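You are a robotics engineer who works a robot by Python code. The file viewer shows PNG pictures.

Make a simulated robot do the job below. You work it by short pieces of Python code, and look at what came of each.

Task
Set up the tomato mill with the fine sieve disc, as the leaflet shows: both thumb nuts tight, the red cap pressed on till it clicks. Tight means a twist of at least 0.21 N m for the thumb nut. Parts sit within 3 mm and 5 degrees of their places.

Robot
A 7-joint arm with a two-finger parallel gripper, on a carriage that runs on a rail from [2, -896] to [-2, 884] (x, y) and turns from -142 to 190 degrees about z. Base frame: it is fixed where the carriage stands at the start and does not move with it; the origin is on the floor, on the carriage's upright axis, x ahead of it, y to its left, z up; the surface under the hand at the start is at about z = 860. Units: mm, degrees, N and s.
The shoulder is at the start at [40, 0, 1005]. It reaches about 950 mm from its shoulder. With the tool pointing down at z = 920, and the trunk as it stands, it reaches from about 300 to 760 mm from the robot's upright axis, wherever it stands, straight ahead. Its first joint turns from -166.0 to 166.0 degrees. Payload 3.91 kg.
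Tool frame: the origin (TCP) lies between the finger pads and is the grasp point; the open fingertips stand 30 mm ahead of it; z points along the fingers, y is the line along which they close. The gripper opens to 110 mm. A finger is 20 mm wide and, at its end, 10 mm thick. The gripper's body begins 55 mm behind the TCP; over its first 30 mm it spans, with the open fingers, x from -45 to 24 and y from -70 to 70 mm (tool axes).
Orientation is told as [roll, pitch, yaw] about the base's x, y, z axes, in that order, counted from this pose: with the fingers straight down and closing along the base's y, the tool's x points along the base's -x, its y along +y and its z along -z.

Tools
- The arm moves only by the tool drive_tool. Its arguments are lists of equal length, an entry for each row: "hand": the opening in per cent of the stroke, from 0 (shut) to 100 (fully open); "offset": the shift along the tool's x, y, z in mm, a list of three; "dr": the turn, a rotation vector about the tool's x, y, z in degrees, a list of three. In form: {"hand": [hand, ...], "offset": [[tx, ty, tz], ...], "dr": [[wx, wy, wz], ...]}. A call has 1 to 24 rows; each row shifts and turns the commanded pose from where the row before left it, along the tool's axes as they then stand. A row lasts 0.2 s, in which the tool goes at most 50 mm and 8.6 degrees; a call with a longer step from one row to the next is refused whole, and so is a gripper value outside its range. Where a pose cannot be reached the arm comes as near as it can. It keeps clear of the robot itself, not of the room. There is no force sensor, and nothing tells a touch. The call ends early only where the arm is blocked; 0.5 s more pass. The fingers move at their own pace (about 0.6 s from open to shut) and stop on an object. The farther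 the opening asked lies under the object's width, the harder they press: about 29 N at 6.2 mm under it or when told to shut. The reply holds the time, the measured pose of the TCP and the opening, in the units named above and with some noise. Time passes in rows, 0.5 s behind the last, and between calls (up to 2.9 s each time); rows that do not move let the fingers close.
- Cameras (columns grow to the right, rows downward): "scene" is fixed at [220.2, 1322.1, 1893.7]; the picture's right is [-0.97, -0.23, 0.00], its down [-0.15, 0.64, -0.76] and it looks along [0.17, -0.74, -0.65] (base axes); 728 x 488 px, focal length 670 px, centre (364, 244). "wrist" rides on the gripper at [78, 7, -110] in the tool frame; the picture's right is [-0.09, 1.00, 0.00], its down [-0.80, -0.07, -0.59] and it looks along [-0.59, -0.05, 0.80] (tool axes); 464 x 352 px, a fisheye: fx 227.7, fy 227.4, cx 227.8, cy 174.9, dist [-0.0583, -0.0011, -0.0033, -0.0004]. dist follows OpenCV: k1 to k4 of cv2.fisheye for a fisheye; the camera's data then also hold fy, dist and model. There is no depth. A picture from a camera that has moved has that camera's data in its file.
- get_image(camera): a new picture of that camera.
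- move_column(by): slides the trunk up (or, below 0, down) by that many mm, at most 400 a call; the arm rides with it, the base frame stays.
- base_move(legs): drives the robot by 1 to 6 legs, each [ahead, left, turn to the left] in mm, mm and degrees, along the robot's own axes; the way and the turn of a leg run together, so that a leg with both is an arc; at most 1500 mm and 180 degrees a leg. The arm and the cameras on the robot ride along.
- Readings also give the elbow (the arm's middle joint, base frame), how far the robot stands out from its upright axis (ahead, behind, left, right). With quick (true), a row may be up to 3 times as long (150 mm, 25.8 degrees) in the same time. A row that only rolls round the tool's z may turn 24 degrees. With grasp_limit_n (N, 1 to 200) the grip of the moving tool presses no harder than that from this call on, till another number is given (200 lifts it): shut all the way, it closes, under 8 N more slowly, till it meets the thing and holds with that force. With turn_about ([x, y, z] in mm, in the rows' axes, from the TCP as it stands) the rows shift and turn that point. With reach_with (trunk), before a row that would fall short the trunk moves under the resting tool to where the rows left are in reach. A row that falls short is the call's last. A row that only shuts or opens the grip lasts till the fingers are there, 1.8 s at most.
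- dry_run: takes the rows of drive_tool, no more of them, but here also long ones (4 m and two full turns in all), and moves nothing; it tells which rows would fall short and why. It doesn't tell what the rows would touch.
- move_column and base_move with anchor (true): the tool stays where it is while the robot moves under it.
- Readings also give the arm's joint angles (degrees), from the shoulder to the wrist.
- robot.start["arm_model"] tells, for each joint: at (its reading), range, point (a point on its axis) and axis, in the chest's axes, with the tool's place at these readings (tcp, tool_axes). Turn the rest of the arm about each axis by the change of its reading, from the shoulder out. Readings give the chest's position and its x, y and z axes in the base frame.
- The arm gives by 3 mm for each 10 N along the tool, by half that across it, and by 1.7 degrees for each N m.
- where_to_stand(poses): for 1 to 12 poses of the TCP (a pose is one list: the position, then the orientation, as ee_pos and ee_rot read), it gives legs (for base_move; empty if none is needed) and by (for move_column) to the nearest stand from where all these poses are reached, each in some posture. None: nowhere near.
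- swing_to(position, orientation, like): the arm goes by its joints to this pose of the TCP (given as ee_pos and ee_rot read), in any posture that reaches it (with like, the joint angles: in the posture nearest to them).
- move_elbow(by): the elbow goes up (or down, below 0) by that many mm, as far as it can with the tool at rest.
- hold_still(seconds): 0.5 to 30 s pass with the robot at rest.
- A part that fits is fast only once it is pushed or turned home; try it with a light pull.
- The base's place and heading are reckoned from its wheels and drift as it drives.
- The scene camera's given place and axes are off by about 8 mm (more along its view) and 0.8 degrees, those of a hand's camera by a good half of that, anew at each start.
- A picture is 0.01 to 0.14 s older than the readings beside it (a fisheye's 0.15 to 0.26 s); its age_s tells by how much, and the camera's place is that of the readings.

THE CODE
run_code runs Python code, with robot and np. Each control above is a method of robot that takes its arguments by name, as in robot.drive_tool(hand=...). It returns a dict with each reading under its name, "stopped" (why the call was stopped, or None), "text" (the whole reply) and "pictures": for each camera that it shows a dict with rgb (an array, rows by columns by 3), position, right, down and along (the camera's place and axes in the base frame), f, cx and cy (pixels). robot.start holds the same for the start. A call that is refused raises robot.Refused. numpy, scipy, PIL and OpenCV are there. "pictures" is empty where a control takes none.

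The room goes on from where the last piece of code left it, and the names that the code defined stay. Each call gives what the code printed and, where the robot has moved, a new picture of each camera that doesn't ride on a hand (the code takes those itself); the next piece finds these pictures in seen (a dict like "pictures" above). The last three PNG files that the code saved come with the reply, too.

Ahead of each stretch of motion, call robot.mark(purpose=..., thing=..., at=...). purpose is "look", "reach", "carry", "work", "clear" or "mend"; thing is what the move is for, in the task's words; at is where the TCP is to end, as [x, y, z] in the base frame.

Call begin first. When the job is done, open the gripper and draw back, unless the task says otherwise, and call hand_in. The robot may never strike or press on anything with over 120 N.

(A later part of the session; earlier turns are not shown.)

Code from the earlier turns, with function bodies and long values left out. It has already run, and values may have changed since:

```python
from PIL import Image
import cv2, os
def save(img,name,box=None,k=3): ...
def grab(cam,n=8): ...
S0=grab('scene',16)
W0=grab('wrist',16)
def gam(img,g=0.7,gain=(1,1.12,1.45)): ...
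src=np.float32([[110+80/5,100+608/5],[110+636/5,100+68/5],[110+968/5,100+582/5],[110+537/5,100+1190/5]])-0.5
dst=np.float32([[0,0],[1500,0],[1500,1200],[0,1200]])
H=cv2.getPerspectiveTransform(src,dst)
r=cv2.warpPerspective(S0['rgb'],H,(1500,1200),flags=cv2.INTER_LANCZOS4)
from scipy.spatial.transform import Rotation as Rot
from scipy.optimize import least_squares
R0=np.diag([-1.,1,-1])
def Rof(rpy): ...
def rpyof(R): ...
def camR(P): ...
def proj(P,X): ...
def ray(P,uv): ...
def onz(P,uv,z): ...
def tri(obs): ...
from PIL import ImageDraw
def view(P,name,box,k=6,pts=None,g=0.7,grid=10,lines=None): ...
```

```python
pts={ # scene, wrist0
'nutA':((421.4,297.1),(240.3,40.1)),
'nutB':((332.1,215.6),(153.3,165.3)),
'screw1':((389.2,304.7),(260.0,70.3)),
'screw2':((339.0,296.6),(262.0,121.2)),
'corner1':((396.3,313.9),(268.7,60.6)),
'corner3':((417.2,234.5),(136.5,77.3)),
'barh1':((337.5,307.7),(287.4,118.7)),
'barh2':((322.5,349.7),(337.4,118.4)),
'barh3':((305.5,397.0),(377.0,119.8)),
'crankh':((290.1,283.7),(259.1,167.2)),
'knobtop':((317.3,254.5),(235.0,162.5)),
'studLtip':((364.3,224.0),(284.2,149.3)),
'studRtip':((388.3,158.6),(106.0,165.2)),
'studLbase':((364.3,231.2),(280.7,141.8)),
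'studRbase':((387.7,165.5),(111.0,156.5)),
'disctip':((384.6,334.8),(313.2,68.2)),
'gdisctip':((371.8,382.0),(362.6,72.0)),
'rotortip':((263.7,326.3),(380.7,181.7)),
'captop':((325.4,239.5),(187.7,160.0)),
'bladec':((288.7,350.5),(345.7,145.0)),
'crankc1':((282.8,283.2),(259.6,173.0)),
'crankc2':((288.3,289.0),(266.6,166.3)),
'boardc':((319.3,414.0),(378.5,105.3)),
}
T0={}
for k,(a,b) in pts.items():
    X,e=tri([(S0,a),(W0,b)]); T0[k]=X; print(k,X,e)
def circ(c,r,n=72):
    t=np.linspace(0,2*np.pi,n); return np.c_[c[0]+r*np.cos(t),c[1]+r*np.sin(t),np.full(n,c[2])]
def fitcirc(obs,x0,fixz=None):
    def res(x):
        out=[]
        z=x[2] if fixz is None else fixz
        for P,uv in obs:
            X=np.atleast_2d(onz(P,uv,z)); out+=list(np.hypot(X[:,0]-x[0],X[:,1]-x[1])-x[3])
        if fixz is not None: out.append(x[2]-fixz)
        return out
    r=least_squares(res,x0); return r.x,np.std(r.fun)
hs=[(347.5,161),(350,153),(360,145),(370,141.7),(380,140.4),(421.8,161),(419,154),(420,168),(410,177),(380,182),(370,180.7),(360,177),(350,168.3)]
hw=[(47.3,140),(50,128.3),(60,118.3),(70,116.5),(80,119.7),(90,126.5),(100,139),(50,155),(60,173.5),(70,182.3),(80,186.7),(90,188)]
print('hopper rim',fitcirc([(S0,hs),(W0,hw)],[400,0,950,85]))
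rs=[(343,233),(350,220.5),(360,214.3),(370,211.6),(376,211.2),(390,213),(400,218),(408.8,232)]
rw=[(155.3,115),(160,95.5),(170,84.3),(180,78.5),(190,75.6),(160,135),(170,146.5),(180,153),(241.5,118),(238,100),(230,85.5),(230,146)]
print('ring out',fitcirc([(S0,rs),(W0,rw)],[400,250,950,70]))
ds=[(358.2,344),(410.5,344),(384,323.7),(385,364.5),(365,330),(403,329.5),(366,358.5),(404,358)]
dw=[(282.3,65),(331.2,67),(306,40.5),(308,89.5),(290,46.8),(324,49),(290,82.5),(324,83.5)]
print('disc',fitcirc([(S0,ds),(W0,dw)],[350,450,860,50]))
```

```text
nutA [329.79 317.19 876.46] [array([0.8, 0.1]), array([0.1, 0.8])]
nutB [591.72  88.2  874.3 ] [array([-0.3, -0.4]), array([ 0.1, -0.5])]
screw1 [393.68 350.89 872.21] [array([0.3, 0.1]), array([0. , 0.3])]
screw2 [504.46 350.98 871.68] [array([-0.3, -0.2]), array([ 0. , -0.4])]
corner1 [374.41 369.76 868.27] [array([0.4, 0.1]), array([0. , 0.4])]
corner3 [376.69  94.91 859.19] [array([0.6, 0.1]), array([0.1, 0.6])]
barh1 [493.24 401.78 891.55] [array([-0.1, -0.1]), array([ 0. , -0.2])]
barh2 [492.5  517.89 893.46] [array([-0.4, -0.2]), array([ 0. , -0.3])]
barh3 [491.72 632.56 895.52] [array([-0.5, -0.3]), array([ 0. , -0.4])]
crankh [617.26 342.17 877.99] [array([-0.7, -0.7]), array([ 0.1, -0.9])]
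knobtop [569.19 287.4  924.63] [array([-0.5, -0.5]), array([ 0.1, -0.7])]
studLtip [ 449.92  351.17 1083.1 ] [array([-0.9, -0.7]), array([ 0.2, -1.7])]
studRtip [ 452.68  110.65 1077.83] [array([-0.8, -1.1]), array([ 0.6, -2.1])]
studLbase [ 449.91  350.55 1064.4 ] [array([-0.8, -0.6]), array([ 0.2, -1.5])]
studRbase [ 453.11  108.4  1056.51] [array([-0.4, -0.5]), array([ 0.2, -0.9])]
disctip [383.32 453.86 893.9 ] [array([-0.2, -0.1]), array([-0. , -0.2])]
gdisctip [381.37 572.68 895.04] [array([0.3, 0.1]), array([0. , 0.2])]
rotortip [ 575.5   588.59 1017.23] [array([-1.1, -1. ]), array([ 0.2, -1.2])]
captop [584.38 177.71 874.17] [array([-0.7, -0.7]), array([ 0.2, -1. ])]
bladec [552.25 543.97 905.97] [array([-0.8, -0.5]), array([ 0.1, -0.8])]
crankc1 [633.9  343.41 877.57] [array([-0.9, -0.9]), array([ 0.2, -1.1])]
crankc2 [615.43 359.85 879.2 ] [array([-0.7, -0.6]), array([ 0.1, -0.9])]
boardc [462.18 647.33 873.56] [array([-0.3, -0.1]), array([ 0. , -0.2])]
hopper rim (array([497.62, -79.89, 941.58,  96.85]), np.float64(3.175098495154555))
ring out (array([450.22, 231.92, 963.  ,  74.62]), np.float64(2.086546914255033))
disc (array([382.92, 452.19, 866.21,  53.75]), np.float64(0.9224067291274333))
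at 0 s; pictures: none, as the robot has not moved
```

```python
VIEWS={'S0':dict(P=S0,kind='scene',ep=0),'W0':dict(P=W0,kind='wrist',ep=0)}
PO=[]  # (view,name,uv,sig)
CO=[]  # (view,name,uvs,sig)
PT={}; CI={}; CONS=[]
CAL=dict(scene=np.zeros(6),wrist=np.zeros(6),base=np.zeros(4))
def cam(v,cal=None):
    cal=cal or CAL
    V=VIEWS[v] if isinstance(v,str) else v
    P=dict(V['P']); R=camR(P); d=cal[V['kind']]
    p=P['position']+R@d[:3]; R=R@Rot.from_rotvec(np.radians(d[3:])).as_matrix()
    if V['kind']=='wrist' and V['ep']==1:
        b=cal['base']; Rz=Rot.from_euler('z',b[3],degrees=True).as_matrix(); c=np.array([450,230,0.])
        p=Rz@(p-c)+c+b[:3]; R=Rz@R
    P['position']=p; P['right'],P['down'],P['along']=R.T
    return P
for k,(a,b) in pts.items():
    s=0.7 if k in('knobtop','captop','boardc','studLtip','studRtip','studLbase','studRbase','disctip','gdisctip','rotortip') else 0.35
    PO+=[('S0',k,a,s),('W0',k,b,s)]; PT[k]=T0[k]
CO+=[('S0','hrim',hs,.4),('W0','hrim',hw,.4),('S0','ring',rs,.4),('W0','ring',rw,.4),('S0','disc',ds,.4),('W0','disc',dw,.4)]
CI.update(hrim=np.array([497,-80,941,96.]),ring=np.array([450,231,963,74.]),disc=np.array([383,452,863,54.]))
def samez(a,b,s=.2): return lambda p,c:[(p[a][2]-p[b][2])/s]
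def samexy(a,b,s=.2): return lambda p,c:list((p[a][:2]-p[b][:2])/s)
CONS+=[samez('nutA','nutB'),samez('screw1','screw2'),samez('corner1','corner3'),samez('barh1','barh2'),samez('barh1','barh3'),samez('studLtip','studRtip'),samez('studLbase','studRbase'),samez('crankh','crankc1'),samez('crankh','crankc2'),samez('disctip','gdisctip'),samexy('studLtip','studLbase'),samexy('studRtip','studRbase'),
 lambda p,c:list((p['barh1']+p['barh3']-2*p['barh2'])[:2]/.2),
 lambda p,c:list((p['studLtip']+p['studRtip'])[:2]/.2-2*c['ring'][:2]/.2),
 lambda p,c:[(np.linalg.norm(p['barh1']-p['barh3'])-np.linalg.norm(p['studLtip']-p['studRtip']))/.2],
 lambda p,c:list((p['disctip'][:2]-c['disc'][:2])/.3)]
def circres(P,uvs,c):
    X=np.atleast_2d(onz(P,uvs,c[2])); d=X[:,:2]-c[:2]; d/=np.linalg.norm(d,axis=1)[:,None]
    Y=np.c_[c[:2]+d*c[3],np.full(len(X),c[2])]; Tn=np.c_[-d[:,1],d[:,0],np.zeros(len(X))]
    a=proj(P,Y); t=proj(P,Y+Tn*.1)-a; t/=np.linalg.norm(t,axis=1)[:,None]
    e=np.asarray(uvs)-a; return e[:,0]*t[:,1]-e[:,1]*t[:,0]
def BA(verbose=True):
    pn=list(PT); cn=list(CI)
    def unpack(x):
        cal=dict(scene=x[:6],wrist=x[6:12],base=x[12:16]); i=16
        p={n:x[i+3*j:i+3*j+3] for j,n in enumerate(pn)}; i+=3*len(pn)
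        c={n:x[i+4*j:i+4*j+4] for j,n in enumerate(cn)}
        return cal,p,c
    byv={}
    for o in PO: byv.setdefault(o[0],[]).append(o)
    def res(x,rep=False):
        cal,p,c=unpack(x); C={v:cam(v,cal) for v in VIEWS}
        out=[cal['scene']/[6,6,10,.6,.6,.6],cal['wrist']/[3,3,4,.35,.35,.35],cal['base']/[4,6,.5,.4]]
        for v,os_ in byv.items():
            e=proj(C[v],[p[o[1]] for o in os_])-np.array([o[2] for o in os_]); out.append((e/np.array([o[3] for o in os_])[:,None]).ravel())
            if rep:
                for o,ee in zip(os_,e):
                    if np.abs(ee).max()>2*o[3]: print('  big',v,o[1],ee)
        for v,n,uvs,s in CO:
            e=circres(C[v],uvs,c[n]); out.append(e/s)
            if rep and np.abs(e).max()>2.5*s: print('  bigc',v,n,e)
        for f in CONS: out.append(np.array(f(p,c)))
        return np.concatenate(out)
    x0=np.concatenate([CAL['scene'],CAL['wrist'],CAL['base']]+[PT[n] for n in pn]+[CI[n] for n in cn])
    r=least_squares(res,x0,loss='soft_l1',f_scale=1.5,x_scale='jac')
    cal,p,c=unpack(r.x); CAL.update(cal); PT.update(p); CI.update(c)
    sd=np.sqrt(np.diag(np.linalg.pinv(r.jac.T@r.jac))); sc,sp,scc=unpack(sd)
    print('rms',np.sqrt(np.mean(r.fun**2))); res(r.x,True)
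    for k in cal: print(k,cal[k],'+-',sc[k])
    if verbose:
        for n in (pn+cn if verbose is True else verbose): print(n,(p|c)[n],'+-',(sp|scc)[n])
BA()
```

```text
rms 0.6860684542926834
  bigc W0 ring [ 0.86  0.01 -0.12 -0.24 -0.38 -0.04 -0.13 -0.52  1.12  0.47 -2.13 -0.51]
scene [  0.8  -12.96  -4.26  -0.21   0.11   0.07] +- [ 4.79  5.75 10.43  0.18  0.21  0.24]
wrist [ 0.97 -1.09  2.41  0.03 -0.1  -0.11] +- [3.08 3.01 4.22 0.2  0.22 0.23]
base [ 0.  0. -0.  0.] +- [4.  6.  0.5 0.4]
nutA [328.17 316.37 886.75] +- [3.74 3.39 6.33]
nutB [584.8   93.81 886.76] +- [5.09 4.71 6.33]
screw1 [391.3  349.11 881.21] +- [3.8  3.4  6.32]
screw2 [500.46 349.44 881.19] +- [4.22 3.51 6.32]
corner1 [372.37 367.56 876.99] +- [3.77 3.37 6.39]
corner3 [373.1  103.73 876.99] +- [4.14 4.46 6.39]
barh1 [489.86 399.1  899.5 ] +- [4.09 3.51 6.16]
barh2 [489.9  512.86 899.49] +- [4.01 3.71 6.16]
barh3 [489.93 626.6  899.5 ] +- [4.05 4.23 6.17]
crankh [612.38 340.64 886.16] +- [4.81 3.71 6.31]
knobtop [563.91 287.24 933.95] +- [4.74 3.84 6.33]
studLtip [ 445.48  348.48 1092.12] +- [3.82 3.26 4.92]
studRtip [ 445.46  120.99 1092.13] +- [4.18 4.1  4.92]
studLbase [ 445.5   348.47 1073.25] +- [3.82 3.26 5.04]
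studRbase [ 445.45  120.99 1073.24] +- [4.18 4.11 5.04]
disctip [381.19 448.61 900.41] +- [3.73 3.45 6.26]
gdisctip [380.   567.06 900.41] +- [3.8  4.   6.26]
rotortip [ 572.84  582.53 1020.99] +- [4.41 4.26 5.55]
captop [578.09 180.74 885.84] +- [5.12 4.56 7.02]
bladec [549.43 538.97 911.16] +- [4.31 3.93 6.14]
crankc1 [628.67 342.04 886.14] +- [4.91 3.75 6.31]
crankc2 [611.1  357.69 886.18] +- [4.78 3.7  6.31]
boardc [460.66 641.33 877.48] +- [4.1  4.49 6.62]
hrim [487.98 -56.75 964.34  92.8 ] +- [4.78 6.05 6.23 1.01]
ring [445.46 234.73 977.36  72.  ] +- [3.94 3.52 5.68 0.77]
disc [381.16 448.54 873.37  53.12] +- [3.72 3.44 6.34 0.56]
at 0 s; pictures: none, as the robot has not moved
```

```python
def grab(cam_,n=8):
    Ps=[robot.get_image(camera=cam_)['pictures'][cam_] for i in range(n)]
    P=dict(Ps[-1]); P['rgb']=np.mean([p['rgb'].astype(np.float32) for p in Ps],0)
    for k in('position','right','down','along'): P[k]=np.mean([p[k] for p in Ps],0)
    P['psd']=np.std([p['position'] for p in Ps],0)
    return P
t=grab('wrist',6); print(t['position'],t['psd'],W0['position']); print(robot.get_image(camera='wrist')['text'])
CO+=[('W0','hjun',[(74.3,133),(80,148),(90,155),(97,156.7),(78,122)],.5),('S0','hjun',[(366,177.3),(372,174),(380,172.3)],.5),
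     ('W0','hfl',[(112.5,140),(109.5,128),(100,117.5),(88,113.3)],.5),('S0','hfl',[(358,185),(362,194),(370,199.5),(383,202),(400,198),(408,191)],.5)]
CI['hjun']=np.array([488,-57,890,58.]);CI['hfl']=np.array([488,-57,880,62.])
def coax(a,b,s=.3): return lambda p,c:list(((p|c)[a][:2]-(p|c)[b][:2])/s)
CONS+=[coax('hjun','hrim'),coax('hfl','hrim'),lambda p,c:[(c['disc'][2]-862)/5]]
BA(['hrim','hjun','hfl','ring','disc','studLtip','studRtip'])

CMD=dict(p=np.array([390.9,287.8,1206.6]),R=Rof([0,0,0]),h=100.)
LAST={}
def Ryaw(yaw,tilt=0,axis='y'): return Rot.from_euler(axis,tilt,degrees=True).as_matrix()@Rof([0,0,yaw])
def plan(wps,v=45,w=8.0,smooth=2,ease=True,start=None):
    """wps: list of (p,R,hand%) ; returns rows along a rounded path"""
    st=start or CMD
    ps=[st['p']]+[np.array(x[0],float) for x in wps]; Rs=[st['R']]+[x[1] for x in wps]; hs_=[st['h']]+[x[2] for x in wps]
    P=[];Q=[];Hh=[]
    rv=[Rot.from_matrix(Rs[i].T@Rs[i+1]).as_rotvec() for i in range(len(wps))]
    # control polygon in (p, s) with s the waypoint parameter
    C=np.array([np.r_[p,i] for i,p in enumerate(ps)])
    for _ in range(smooth):
        if len(C)<3: break
        N=[C[0]]
        for i in range(len(C)-1):
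            a,b=C[i],C[i+1]; L=np.linalg.norm((b-a)[:3]); f=min(.25,30/max(L,1e-6))
            if i>0: N.append(a+(b-a)*f)
            if i<len(C)-2: N.append(b-(b-a)*f)
        N.append(C[-1]); C=np.array(N)
    def Rat(s):
        i=min(int(s),len(wps)-1); return Rs[i]@Rot.from_rotvec(rv[i]*(s-i)).as_matrix()
    D=np.vstack([np.linspace(C[i],C[i+1],20,endpoint=False) for i in range(len(C)-1)]+[C[-1:]])
    RR=[Rat(s) for s in D[:,3]]
    cost=np.array([max(np.linalg.norm(D[i+1,:3]-D[i,:3])/v,np.degrees(Rot.from_matrix(RR[i].T@RR[i+1]).magnitude())/w,1e-6) for i in range(len(D)-1)])
    cum=np.r_[0,np.cumsum(cost)]; tot=cum[-1]
    n=max(1,int(np.ceil(tot)))
    while True:
        wt=np.ones(n)
        if ease and n>=3: wt[0]=.55; wt[-1]=.4
        if ease and n>=6: wt[-2]=.75
        if tot/wt.sum()<=1.0: break
        n+=1
    tt=np.cumsum(wt)/wt.sum()*tot
    p=st['p'].copy();R=st['R'].copy(); rows=dict(hand=[],offset=[],dr=[])
    for t in tt:
        d=np.array([np.interp(t,cum,D[:,k]) for k in range(4)]); Rn=Rat(d[3])
        rows['offset'].append((R.T@(d[:3]-p)).round(3).tolist()); rows['dr'].append(np.degrees(Rot.from_matrix(R.T@Rn).as_rotvec()).round(4).tolist())
        rows['hand'].append(float(hs_[min(int(np.ceil(d[3]-1e-6)),len(wps))] if d[3]>1e-6 else hs_[1])); p=d[:3];R=Rn
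    return rows,dict(p=p,R=R,h=hs_[-1])
def report(r):
    LAST.clear(); LAST.update(r); p=np.array(r['ee_pos']); R=Rof(r['ee_rot'])
    print('t',r['time'],'pos',p,'err',p-CMD['p'],'roterr',np.degrees(Rot.from_matrix(R@CMD['R'].T).as_rotvec()),'open',r['opening'],'J',r['joint angles'],'stopped',r['stopped'])
def go(wps,dry=False,kw={},**k):
    rows,end=plan(wps,**k); n=len(rows['hand'])
    if dry:
        print(n,'rows'); print(robot.dry_run(**{a:b[:24] for a,b in rows.items()})['text']); return
    for i in range(0,n,24):
        r=robot.drive_tool(**{a:b[i:i+24] for a,b in rows.items()},**kw)
        if r['stopped']: print(r['text']); break
    CMD.update(end); report(r); return r
def grip(h,n=1,**kw):
    r=robot.drive_tool(hand=[h]*n,offset=[[0,0,0]]*n,dr=[[0,0,0]]*n,**kw); CMD['h']=h; report(r); return r
al=np.degrees(np.arctan2(CI['hrim'][3]-CI['hjun'][3],CI['hrim'][2]-CI['hjun'][2])); print('wall',al)
Rh=Ryaw(-90,-al)
rimp=CI['hrim'][:3]-[CI['hrim'][3],0,0]
hov=rimp-Rh[:,2]*95
print(hov)
go([([370,60,1190],Ryaw(-60,-al*.6),45),(hov,Rh,45)],dry=True)
```

```text
[ 312.9  294.8 1316.3] [0. 0. 0.] [ 312.9  294.8 1316.3]
taken
rms 0.729090094022027
  bigc W0 ring [ 0.84  0.02 -0.1  -0.23 -0.37 -0.08 -0.17 -0.56  1.13  0.48 -2.12 -0.51]
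scene [ -0.77 -11.34 -11.12  -0.29   0.09   0.02] +- [ 4.88  5.13 12.18  0.18  0.21  0.24]
wrist [ 0.46 -2.48  5.81 -0.01 -0.1  -0.2 ] +- [2.98 3.34 4.85 0.19 0.22 0.24]
base [ 0. -0. -0.  0.] +- [4.  6.  0.5 0.4]
hrim [490.74 -59.95 958.36  93.5 ] +- [5.25 5.61 5.01 0.99]
hjun [490.7  -59.94 882.59  54.03] +- [5.26 5.62 5.89 1.62]
hfl [490.81 -59.93 877.9   66.24] +- [5.26 5.62 5.63 1.21]
ring [447.58 233.52 971.31  72.56] +- [4.42 3.37 4.54 0.77]
disc [382.57 448.76 866.21  53.54] +- [4.24 3.51 4.88 0.56]
studLtip [ 447.43  348.15 1087.02] +- [4.26 3.21 4.16]
studRtip [ 447.75  118.9  1087.03] +- [4.68 3.88 4.16]
wall 27.51384047416417
[ 353.36  -59.95 1042.62]
14 rows
every row is in reach
at 0 s; pictures: scene
```

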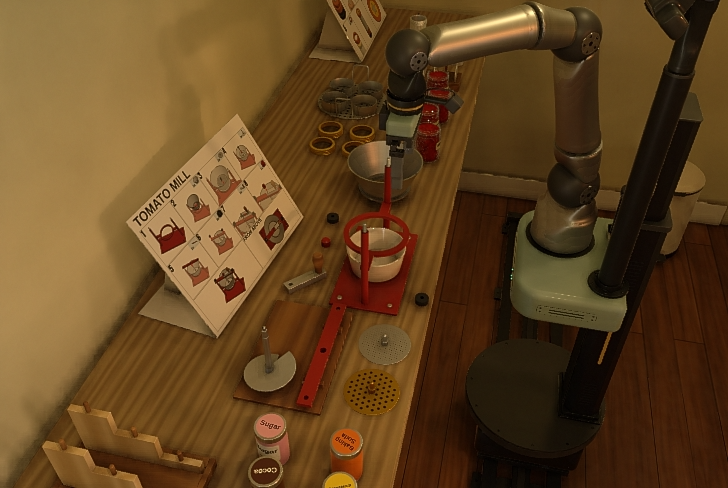

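```python
robot.mark(purpose='reach',thing='hopper',at=[405,-60,945])
Rh=Ryaw(-90,-27.5)
r=go([([368,40,1185],Ryaw(-62,-18),45),(hov,Rh,45)])
def snap(name,n=8,ep=None):
    P=grab('wrist',n); VIEWS[name]=dict(P=P,kind='wrist',ep=EP if ep is None else ep,ee=(np.array(LAST['ee_pos']),Rof(LAST['ee_rot'])),cmd=dict(CMD)); return cam(name)
EP=0
W1=snap('W1')
view(W1,'a.png',(0,0,464,352),3,grid=20,lines=[proj(W1,circ(CI[k],CI[k][3])) for k in('hrim','hjun','hfl')])
```

```text
t 4.0 pos [ 350.9  -61.2 1042.7] err [-2.46 -1.25  0.08] roterr [ 0.1 -0.1 -0.1] open 49.0 J [-42.0, -32.4, -40.9, 141.7, -34.0, 39.5, 112.7] stopped None
at 4 s; pictures: scene, a.png
```

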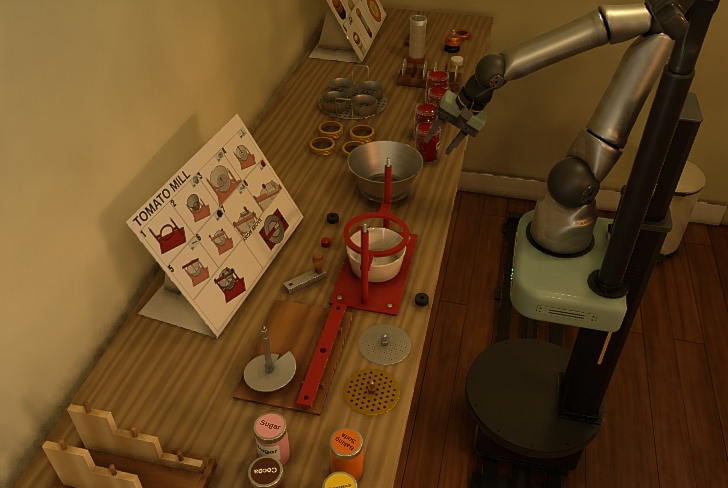

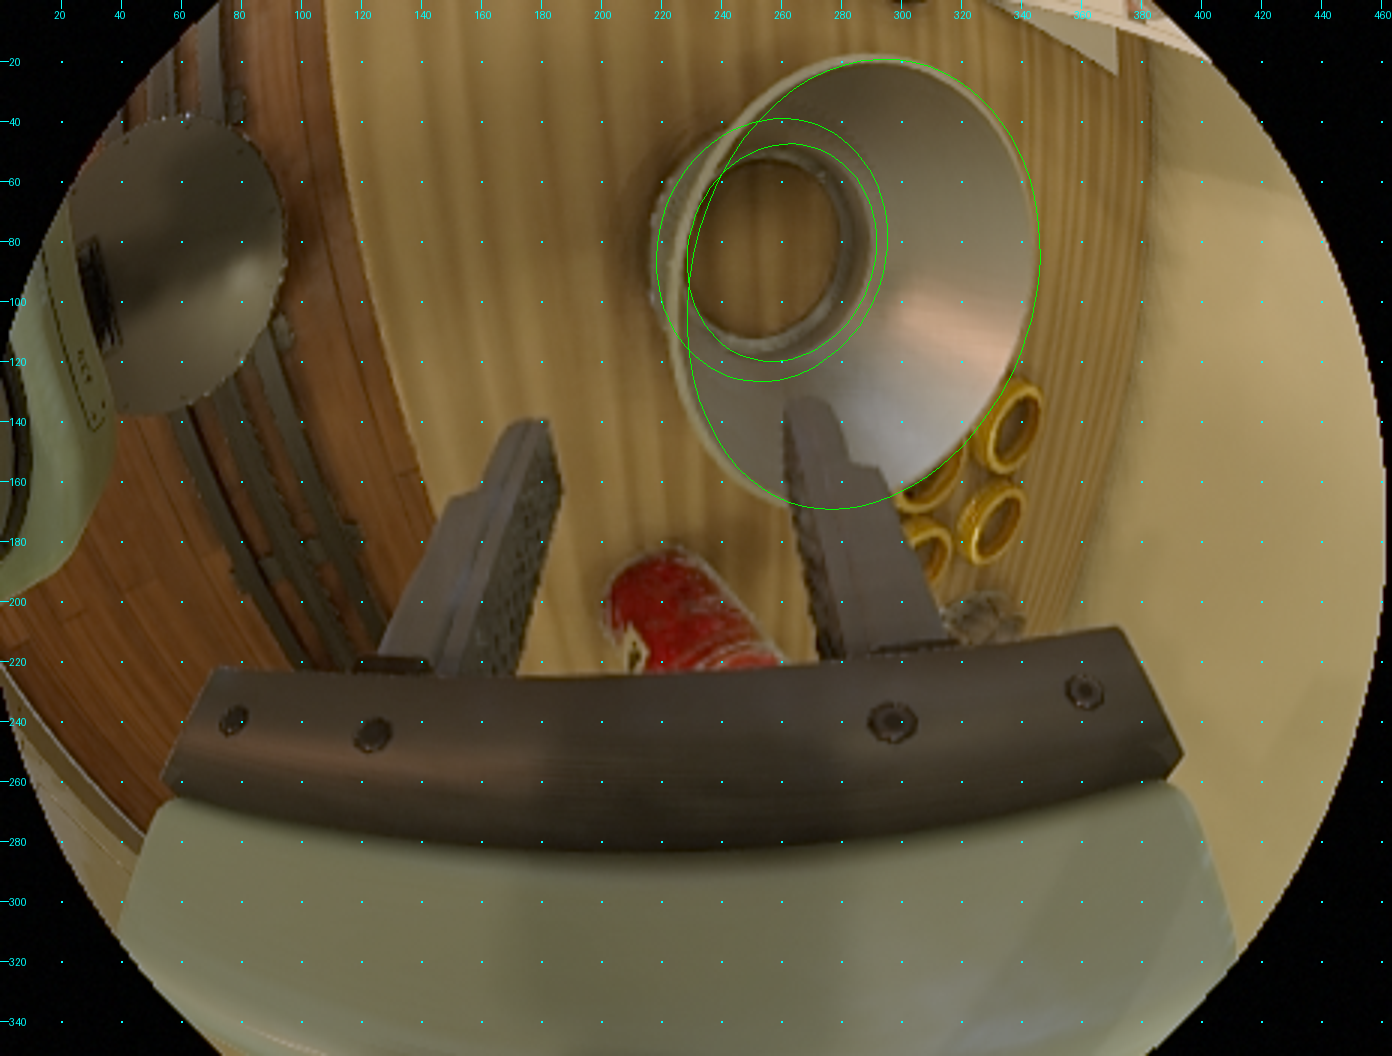

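```python
print(LAST['text']); print(VIEWS['W1']['P']['position'], np.array(LAST['ee_pos'])+Rof(LAST['ee_rot'])@[78,7,-110])
def tp(v,X):
    V=VIEWS[v]; p,R=V['ee']; return p+np.atleast_2d(X)@R.T
o=49/2
tips=tp('W1',[[10,o,30],[-10,o,30],[10,-o,30],[-10,-o,30],[10,o+10,30],[10,-o-10,30],[10,o,0],[-10,o,0],[10,-o,0],[-10,-o,0]])
view(W1,'a.png',(205,10,355,180),8)
view(W1,'b.png',(140,120,320,230),8,pts=proj(W1,tips))
S1=grab('scene',8); VIEWS['S1']=dict(P=S1,kind='scene',ep=0)
view(S1,'c.png',(340,85,500,215),8,pts=proj(cam('S1'),tips))
```

```text
time: 4.0
ee_pos: [350.9, -61.2, 1042.7]
ee_rot: [27.6, 0.1, -90.1]
opening: 49.0
joint angles: [-42.0, -32.4, -40.9, 141.7, -34.0, 39.5, 112.7]
elbow: [-77.6, -139.8, 1343.5]
joints allow a turn about the tool's z of: [0.0, -320.0]
trunk travel left (down, up): [-450.0, 140.0]
robot x, y, heading: [1.1, 0.2, 0.1]
stands out: [397.0, 209.0, 1095.0, 1106.0]
chest position: [0.0, -0.1, 1004.1]
chest axes: [[1.0, 0.0, 0.0001], [0.0, 1.0, 0.0], [-0.0001, 0.0, 1.0]]
[ 307.3   18.6 1142.8] [ 306.28   16.7  1143.56]
at 4 s; pictures: a.png, b.png, c.png
```

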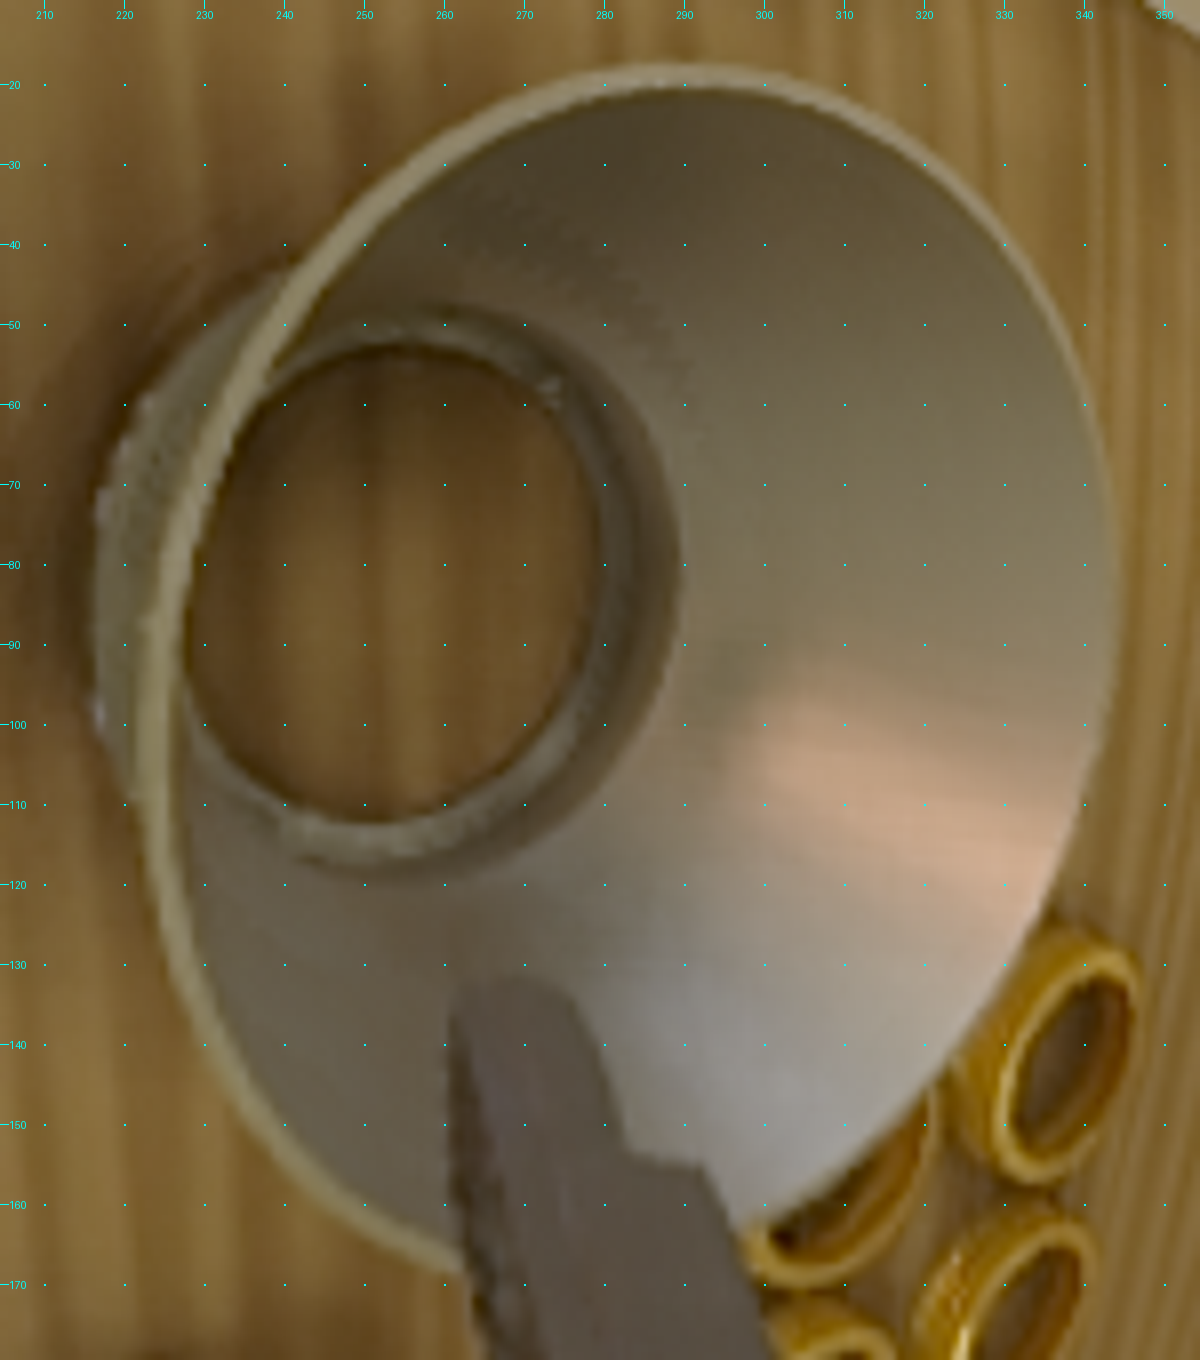

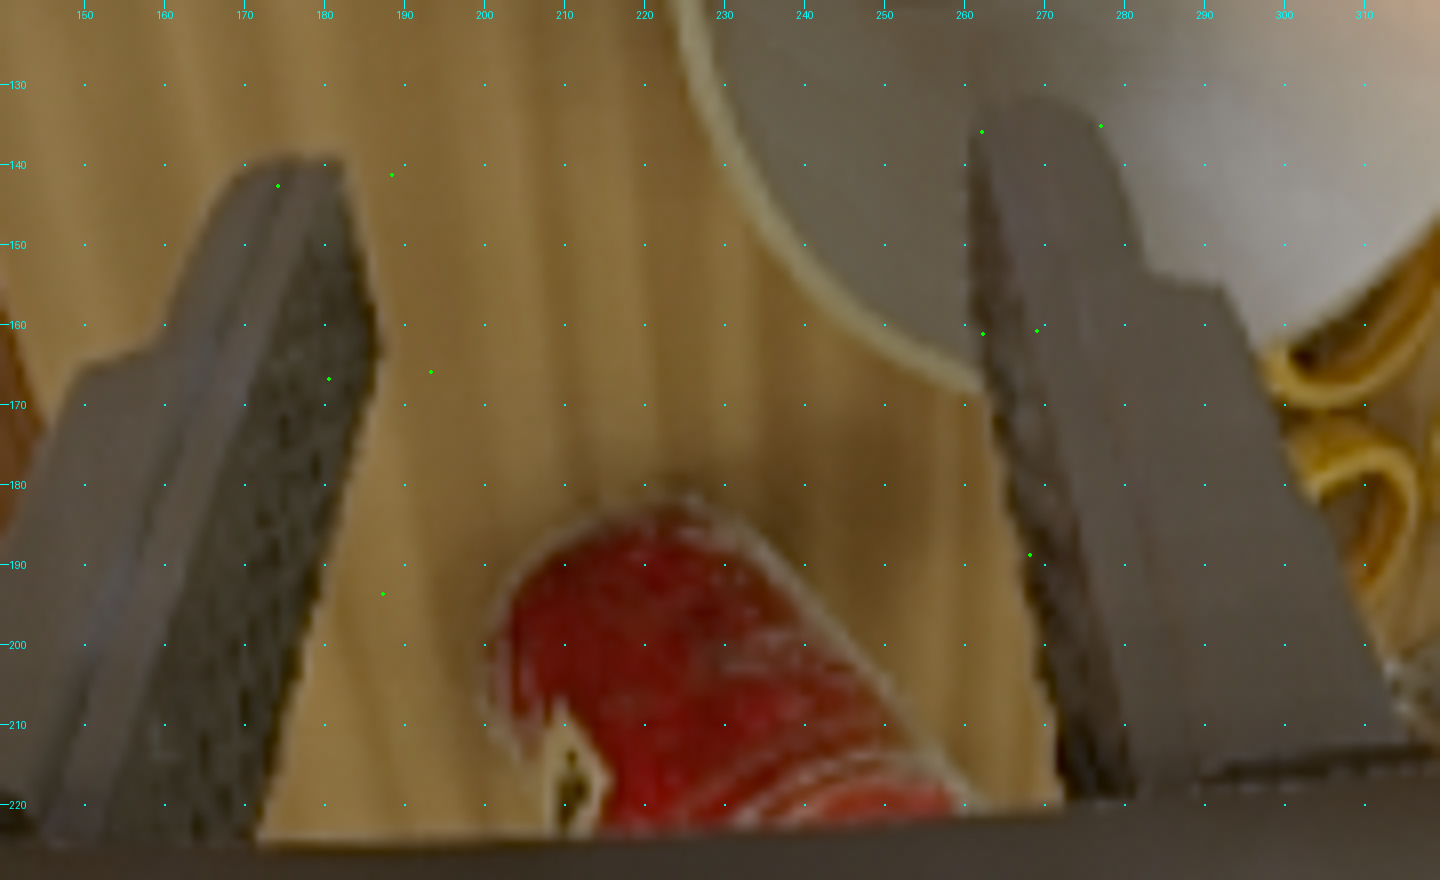

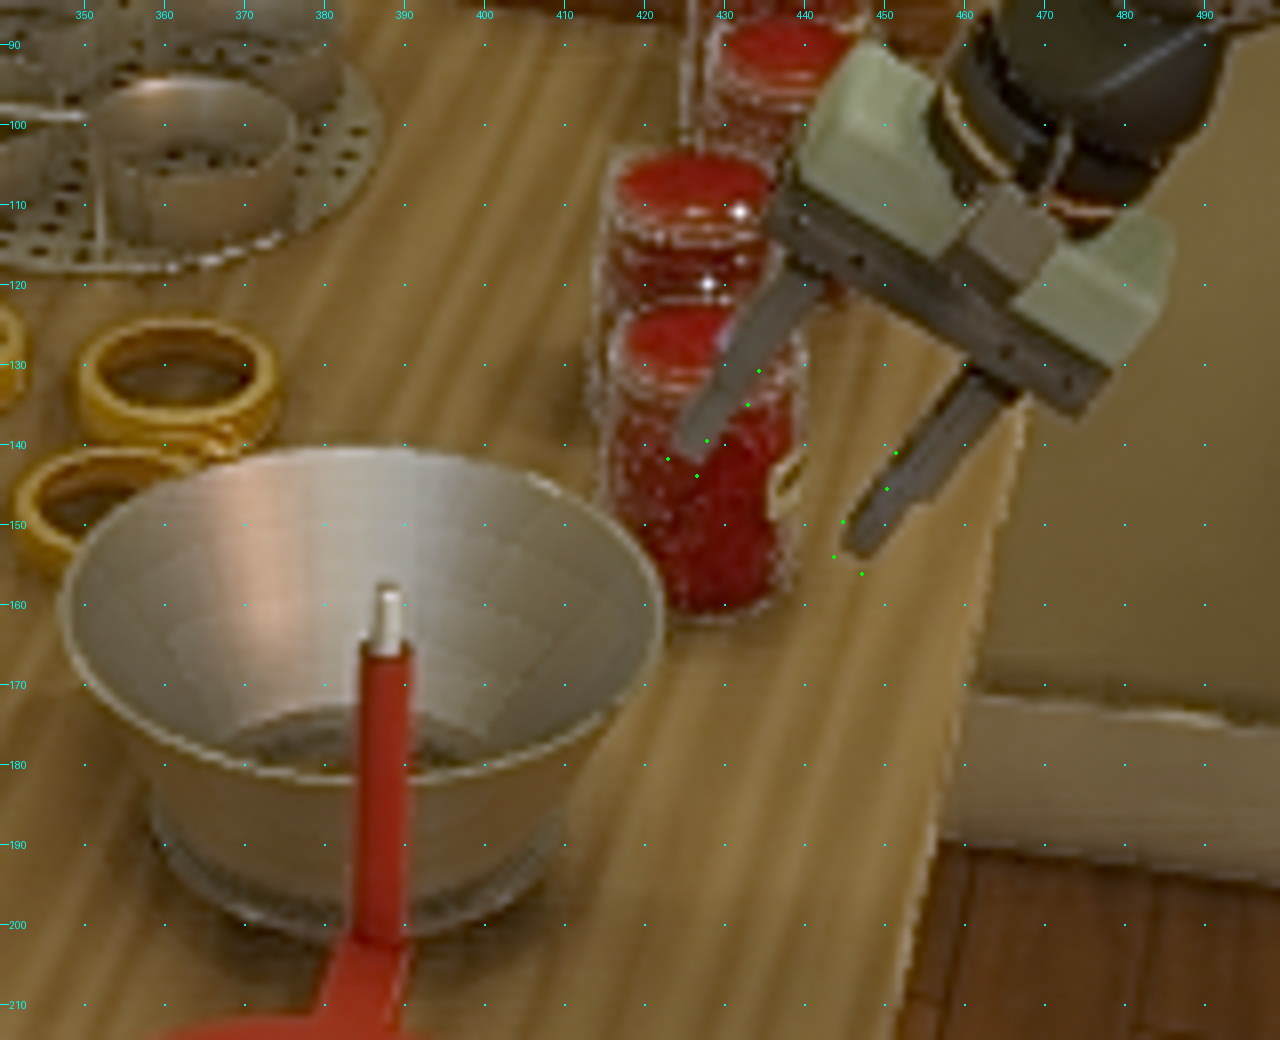

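```python
Rm=R0.T@camR(W0); tm=np.array([77.8,7.2,-109.8])
def eeof(P):
    R=camR(P)@Rm.T; return P['position']-R@tm,R
for v in('W0','W1'): VIEWS[v]['ee']=eeof(VIEWS[v]['P']); print(VIEWS[v]['ee'][0],rpyof(VIEWS[v]['ee'][1]))
VIEWS['S0']['ee']=VIEWS['W0']['ee']; VIEWS['S1']['ee']=VIEWS['W1']['ee']
view(W1,'a.png',(40,200,410,300),4,g=.5)
view(W0,'b.png',(120,120,340,230),7,g=.6)
```

```text
[ 390.7  287.6 1206.5] [0. 0. 0.]
[ 351.8   -59.41 1042.33] [ 27.6   -0.12 -89.99]
at 4 s; pictures: a.png, b.png
```

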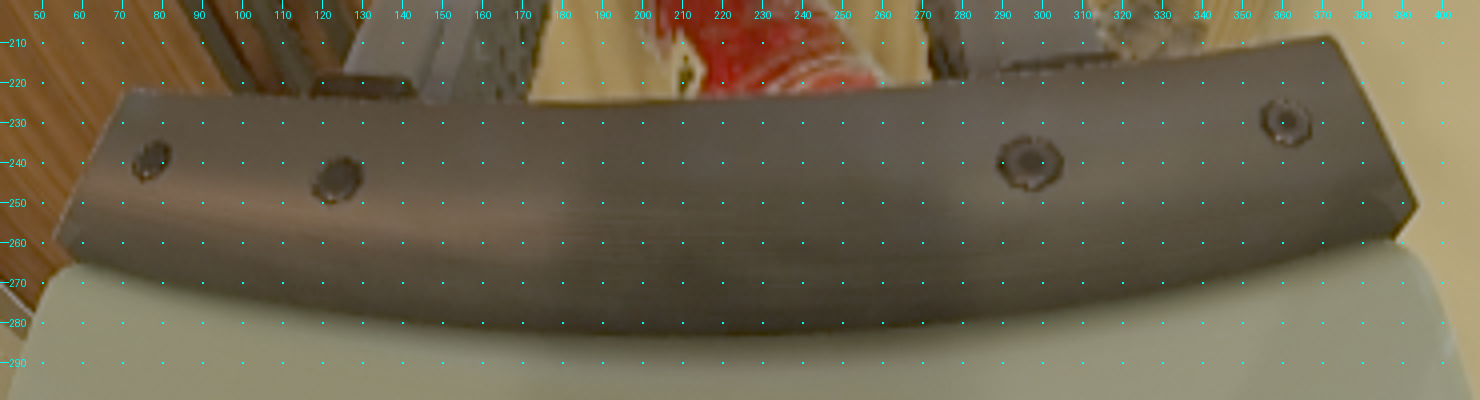

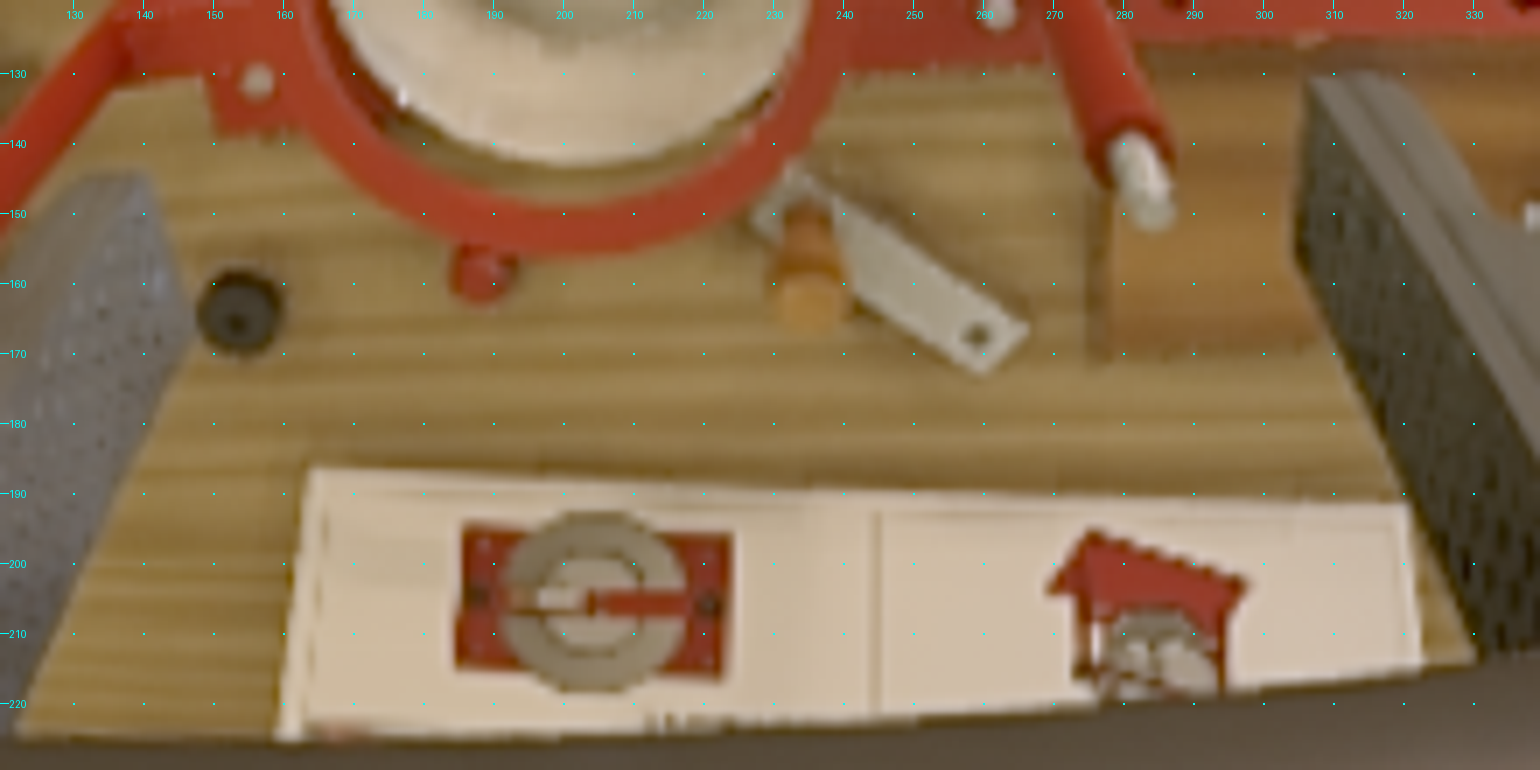

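```python
TO=[]  # (view, fn(p)->tool xyz, uv, sig)
PT['t_f']=np.array([10.,0,30]); PT['t_s']=np.array([24.,30,-62]); PT['t_s2']=np.array([60.,0,0]); PT['t_r']=np.array([24.,70,-55])
def fc(op,sx,sy,ex=0): return lambda p:np.array([sx*p['t_f'][0],sy*(op/2+p['t_f'][1]+ex),p['t_f'][2]])
def sc(i,sy): return lambda p:np.array([p['t_s'][0],sy*(p['t_s'][1] if i==1 else p['t_s2'][0]),p['t_s'][2]])
def rc(sy): return lambda p:p['t_r']*[1,sy,1]
TO+=[('W0',fc(109.8,1,-1),(140.3,144.2),.6),('W0',fc(109.8,-1,-1),(147.7,166),.8),('W0',fc(109.8,1,1),(306.2,130.5),.6),('W0',fc(109.8,-1,1),(304.2,156.3),.8),
 ('W1',fc(49.3,1,-1),(182.3,139.3),.6),('W1',fc(49.3,-1,-1),(187.3,163.5),.8),('W1',fc(49.3,1,1),(261.5,133),1),('W1',fc(49.3,-1,1),(260.3,158.5),1),
 ('W1',sc(2,-1),(77.3,239.6),.5),('W1',sc(1,-1),(123.6,244.4),.5),('W1',sc(1,1),(296.8,240.2),.5),('W1',sc(2,1),(361.2,230.0),.5),
 ('W1',rc(-1),(70.5,221.5),.8),('W1',rc(1),(372.3,208.3),.8),
 ('S1',sc(2,1),(439.6,111.7),.6),('S1',sc(1,1),(446.3,116.7),.5),('S1',sc(1,-1),(465.2,128.5),.5),('S1',sc(2,-1),(473,132.2),.5),
 ('S1',fc(49.3,1,1,4.5),(425.2,141.3),.6),('S1',fc(49.3,1,-1,4.5),(446,153.5),.6)]
CONS+=[lambda p,c:list((p['t_f']-[10,0,30])/[.5,1.5,1])+list(p['t_s2'][1:])+list((p['t_r']-[22,68,-55])/[5,5,3])+[(p['t_s'][0]-22)/5]]
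def BA(verbose=True):
    pn=list(PT); cn=list(CI); vn=[v for v in VIEWS if VIEWS[v]['kind']=='wrist']
    def unpack(x):
        cal=dict(scene=x[:6],wrist=x[6:12],base=x[12:16]); i=16
        p={n:x[i+3*j:i+3*j+3] for j,n in enumerate(pn)}; i+=3*len(pn)
        c={n:x[i+4*j:i+4*j+4] for j,n in enumerate(cn)}
        return cal,p,c
    byv={}
    for o in PO: byv.setdefault(o[0],[]).append(o)
    used=set(byv)|{o[0] for o in CO}|{o[0] for o in TO}
    def res(x,rep=False):
        cal,p,c=unpack(x); C={v:cam(v,cal) for v in used}
        out=[cal['scene']/[6,6,10,.6,.6,.6],cal['wrist']/[3,3,4,.35,.35,.35],cal['base']/[4,6,.5,.4]]
        for v,os_ in byv.items():
            e=proj(C[v],[p[o[1]] for o in os_])-np.array([o[2] for o in os_]); out.append((e/np.array([o[3] for o in os_])[:,None]).ravel())
            if rep:
                for o,ee in zip(os_,e):
                    if np.abs(ee).max()>2*o[3]: print('  big',v,o[1],ee)
        for v,n,uvs,s in CO:
            e=circres(C[v],uvs,c[n]); out.append(e/s)
            if rep and np.abs(e).max()>2.5*s: print('  bigc',v,n,e)
        for v,f,uv,s in TO:
            e=proj(C[v],tp(v,f(p),cal))[0]-uv; out.append(e/s)
            if rep and np.abs(e).max()>2*s: print('  bigt',v,uv,e)
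        for f in CONS: out.append(np.array(f(p,c)))
        return np.concatenate(out)
    x0=np.concatenate([CAL['scene'],CAL['wrist'],CAL['base']]+[PT[n] for n in pn]+[CI[n] for n in cn])
    r=least_squares(res,x0,loss='soft_l1',f_scale=1.5,x_scale='jac',max_nfev=25)
    cal,p,c=unpack(r.x); CAL.update(cal); PT.update(p); CI.update(c)
    sd=np.sqrt(np.diag(np.linalg.pinv(r.jac.T@r.jac))); sc_,sp,scc=unpack(sd)
    print('rms',np.sqrt(np.mean(r.fun**2))); res(r.x,True)
    for k in cal: print(k,cal[k],'+-',sc_[k])
    if verbose:
        for n in (pn+cn if verbose is True else verbose): print(n,(p|c)[n],'+-',(sp|scc)[n])
def eetrue(v,cal=None):
    cal=cal or CAL; V=VIEWS[v]; p,R=V['ee']
    if V['ep']==1:
        b=cal['base']; Rz=Rot.from_euler('z',b[3],degrees=True).as_matrix(); c=np.array([450,230,0.]); p=Rz@(p-c)+c+b[:3]; R=Rz@R
    return p,R
def tp(v,X,cal=None):
    p,R=eetrue(v,cal); return p+np.atleast_2d(X)@R.T
# rim centre-line in W1
h1=[(223.2,100),(225.7,80),(233.8,60),(240,48.7),(250,36),(260,28),(270,22.5),(280,19.6),(290,18.8),(300,19.8),(310,23.6),(320,29.8),(330,40),(340,61),(343.5,80),(341.8,100),(335.5,120),(323,141),(305,158),(224.8,120),(230,138),(240,154),(250,162.5),(258,166)]
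CO+=[('W1','hrim',h1,.6),('W1','hjun',[(289.6,80),(288,93),(280,107),(270,115),(255,119.5),(285,61),(275,52),(265,48)],.6),('W1','hfl',[(215.5,90),(216.3,73),(222,59.5),(230,50),(238,44),(217,102)],.6),
     ('W1','hlip',[(279.3,78),(277,92),(270,103.5),(260,110.5),(250,112.5),(240,110),(230,100.5),(240,56),(254,52),(265,54.7),(275,63.5)],.5),('W0','hlip',[(79.5,133),(82,142),(88,149),(96,152),(102,150.3),(82,124)],.6)]
CI['hlip']=np.array([488,-57,866,46.]); CONS+=[coax('hlip','hrim')]
BA(['hrim','hjun','hfl','hlip','ring','disc','studLtip','studRtip','t_f','t_s','t_s2','t_r'])
```

```text
rms 0.7145538424675222
  bigc S0 ring [ 0.32  1.02  0.42 -0.04 -0.13 -0.38  0.01  0.79]
  bigc W0 ring [ 0.7  -0.07 -0.13 -0.22 -0.34 -0.19 -0.22 -0.55  1.22  0.55 -2.06 -0.36]
  bigc W0 hjun [ 0.33  1.05  1.51  0.49 -0.55]
scene [ -3.36  -5.08 -10.48  -0.26   0.11  -0.01] +- [3.61 3.61 6.52 0.12 0.13 0.13]
wrist [ 4.34 -2.6  11.21  0.26 -0.38 -0.26] +- [0.26 0.69 1.22 0.13 0.09 0.09]
base [-0.  0. -0.  0.] +- [4.  6.  0.5 0.4]
hrim [493.31 -62.63 950.06  94.26] +- [0.97 0.85 1.4  0.45]
hjun [493.35 -62.45 875.36  54.16] +- [1.   0.9  1.95 0.74]
hfl [493.33 -62.58 869.51  67.19] +- [0.99 0.9  1.99 0.76]
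hlip [493.37 -62.64 859.6   46.95] +- [1.   0.89 1.77 0.37]
ring [449.54 235.42 965.64  72.74] +- [1.01 0.55 2.02 0.49]
disc [384.19 450.68 860.04  53.61] +- [1.19 1.09 2.44 0.38]
studLtip [ 449.4   350.25 1081.97] +- [1.17 0.68 1.85]
studRtip [ 449.73  120.62 1081.97] +- [1.1  1.08 1.85]
t_f [ 9.63  0.68 30.23] +- [0.22 0.35 0.86]
t_s [ 23.01  25.31 -63.11] +- [0.95 0.4  1.27]
t_s2 [46.18 -0.    0.  ] +- [0.71 1.   1.  ]
t_r [ 23.01  54.77 -54.95] +- [1.45 1.52 1.54]
at 4 s; pictures: none, as the robot has not moved
```

```python
Rh=Ryaw(-90,-27.6)
g=np.array([493.3-94.3+0.8,-62.8,950.2])+Rh[:,2]*8
robot.mark(purpose='reach',thing='hopper',at=g.round().tolist())
go([(g,Rh,25)],v=30)
def snap(name,n=8,ep=None):
    P=grab('wrist',n); VIEWS[name]=dict(P=P,kind='wrist',ep=EP if ep is None else ep,ee=eeof(P),cmd=dict(CMD))
    p,R=VIEWS[name]['ee']; print(name,'ee',p,rpyof(R),'err',p-CMD['p']); return cam(name)
def ssnap(name,n=8):
    P=grab('scene',n); VIEWS[name]=dict(P=P,kind='scene',ep=EP,ee=eeof(grab('wrist',1))); return cam(name)
W2=snap('W2')
view(W2,'a.png',(0,0,464,352),3,grid=20,lines=[proj(W2,circ(CI[k],CI[k][3])) for k in('hrim','hjun','hlip')])
```

```text
t 5.4 pos [404.4 -63.3 945.1] err [ 0.89 -0.5   1.99] roterr [-0.2 -0.2 -0.4] open 28.3 J [-67.8, -10.4, -76.6, 143.9, -26.0, 12.1, 103.4] stopped None
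W2 ee [404.51 -63.64 944.5 ] [ 27.79  -0.14 -90.38] err [ 1.   -0.84  1.39]
at 5 s; pictures: scene, a.png
```

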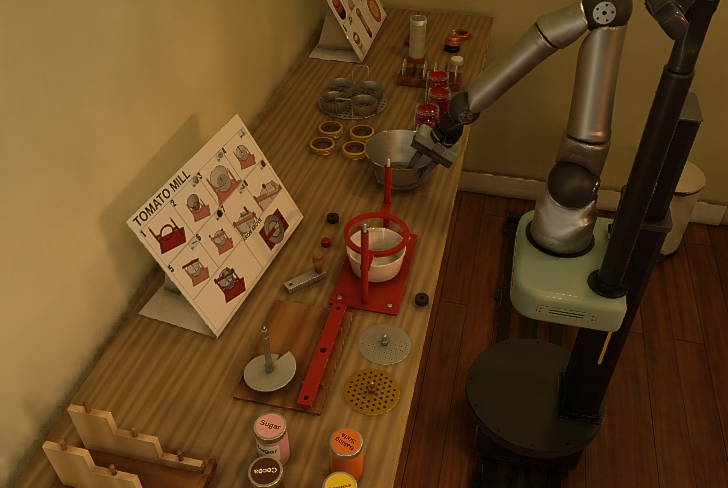

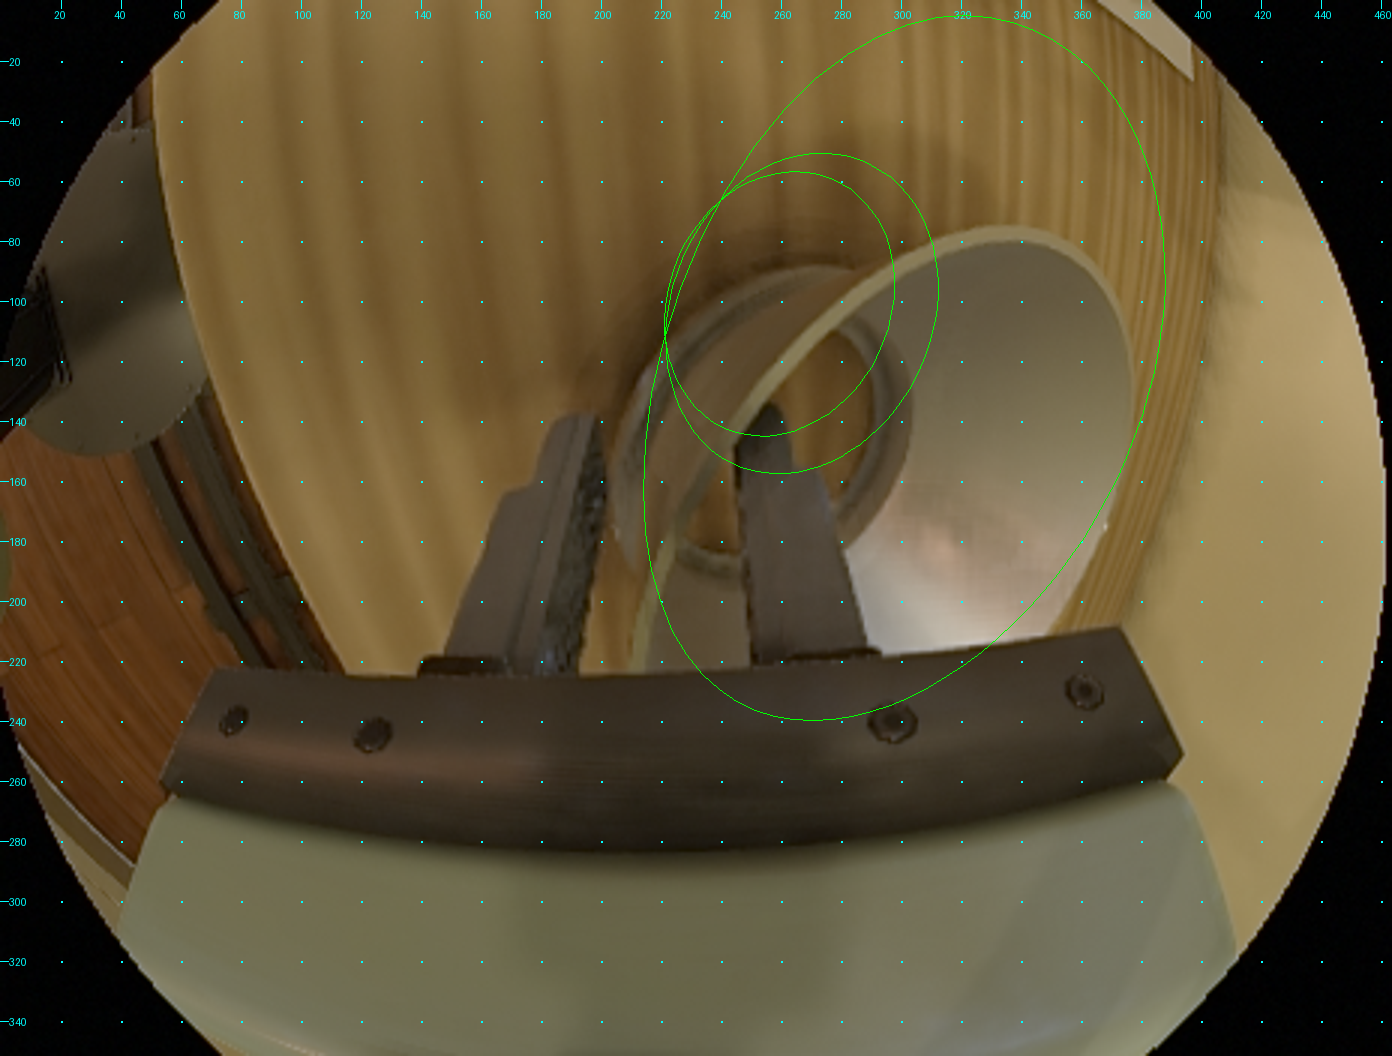

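```python
print(LAST['text'])
S2=ssnap('S2')
view(S2,'a.png',(300,70,480,215),8)
view(W2,'b.png',(190,65,390,230),7)
d=np.abs(S2['rgb']-S0['rgb']).sum(2); save(np.clip(d*3,0,255),'c.png',(280,0,520,260),4)
```

```text
time: 5.4
ee_pos: [404.4, -63.3, 945.1]
ee_rot: [27.8, -0.2, -90.4]
opening: 28.3
joint angles: [-67.8, -10.4, -76.6, 143.9, -26.0, 12.1, 103.4]
elbow: [48.8, -69.9, 1378.7]
joints allow a turn about the tool's z of: [110.0, -320.0]
trunk travel left (down, up): [-450.0, 140.0]
robot x, y, heading: [1.1, 0.1, 0.1]
stands out: [440.0, 209.0, 1095.0, 1106.0]
chest position: [-0.1, -0.3, 1004.2]
chest axes: [[1.0, -0.0001, 0.0001], [0.0001, 1.0, 0.0002], [-0.0001, -0.0002, 1.0]]
at 5 s; pictures: a.png, b.png, c.png
```

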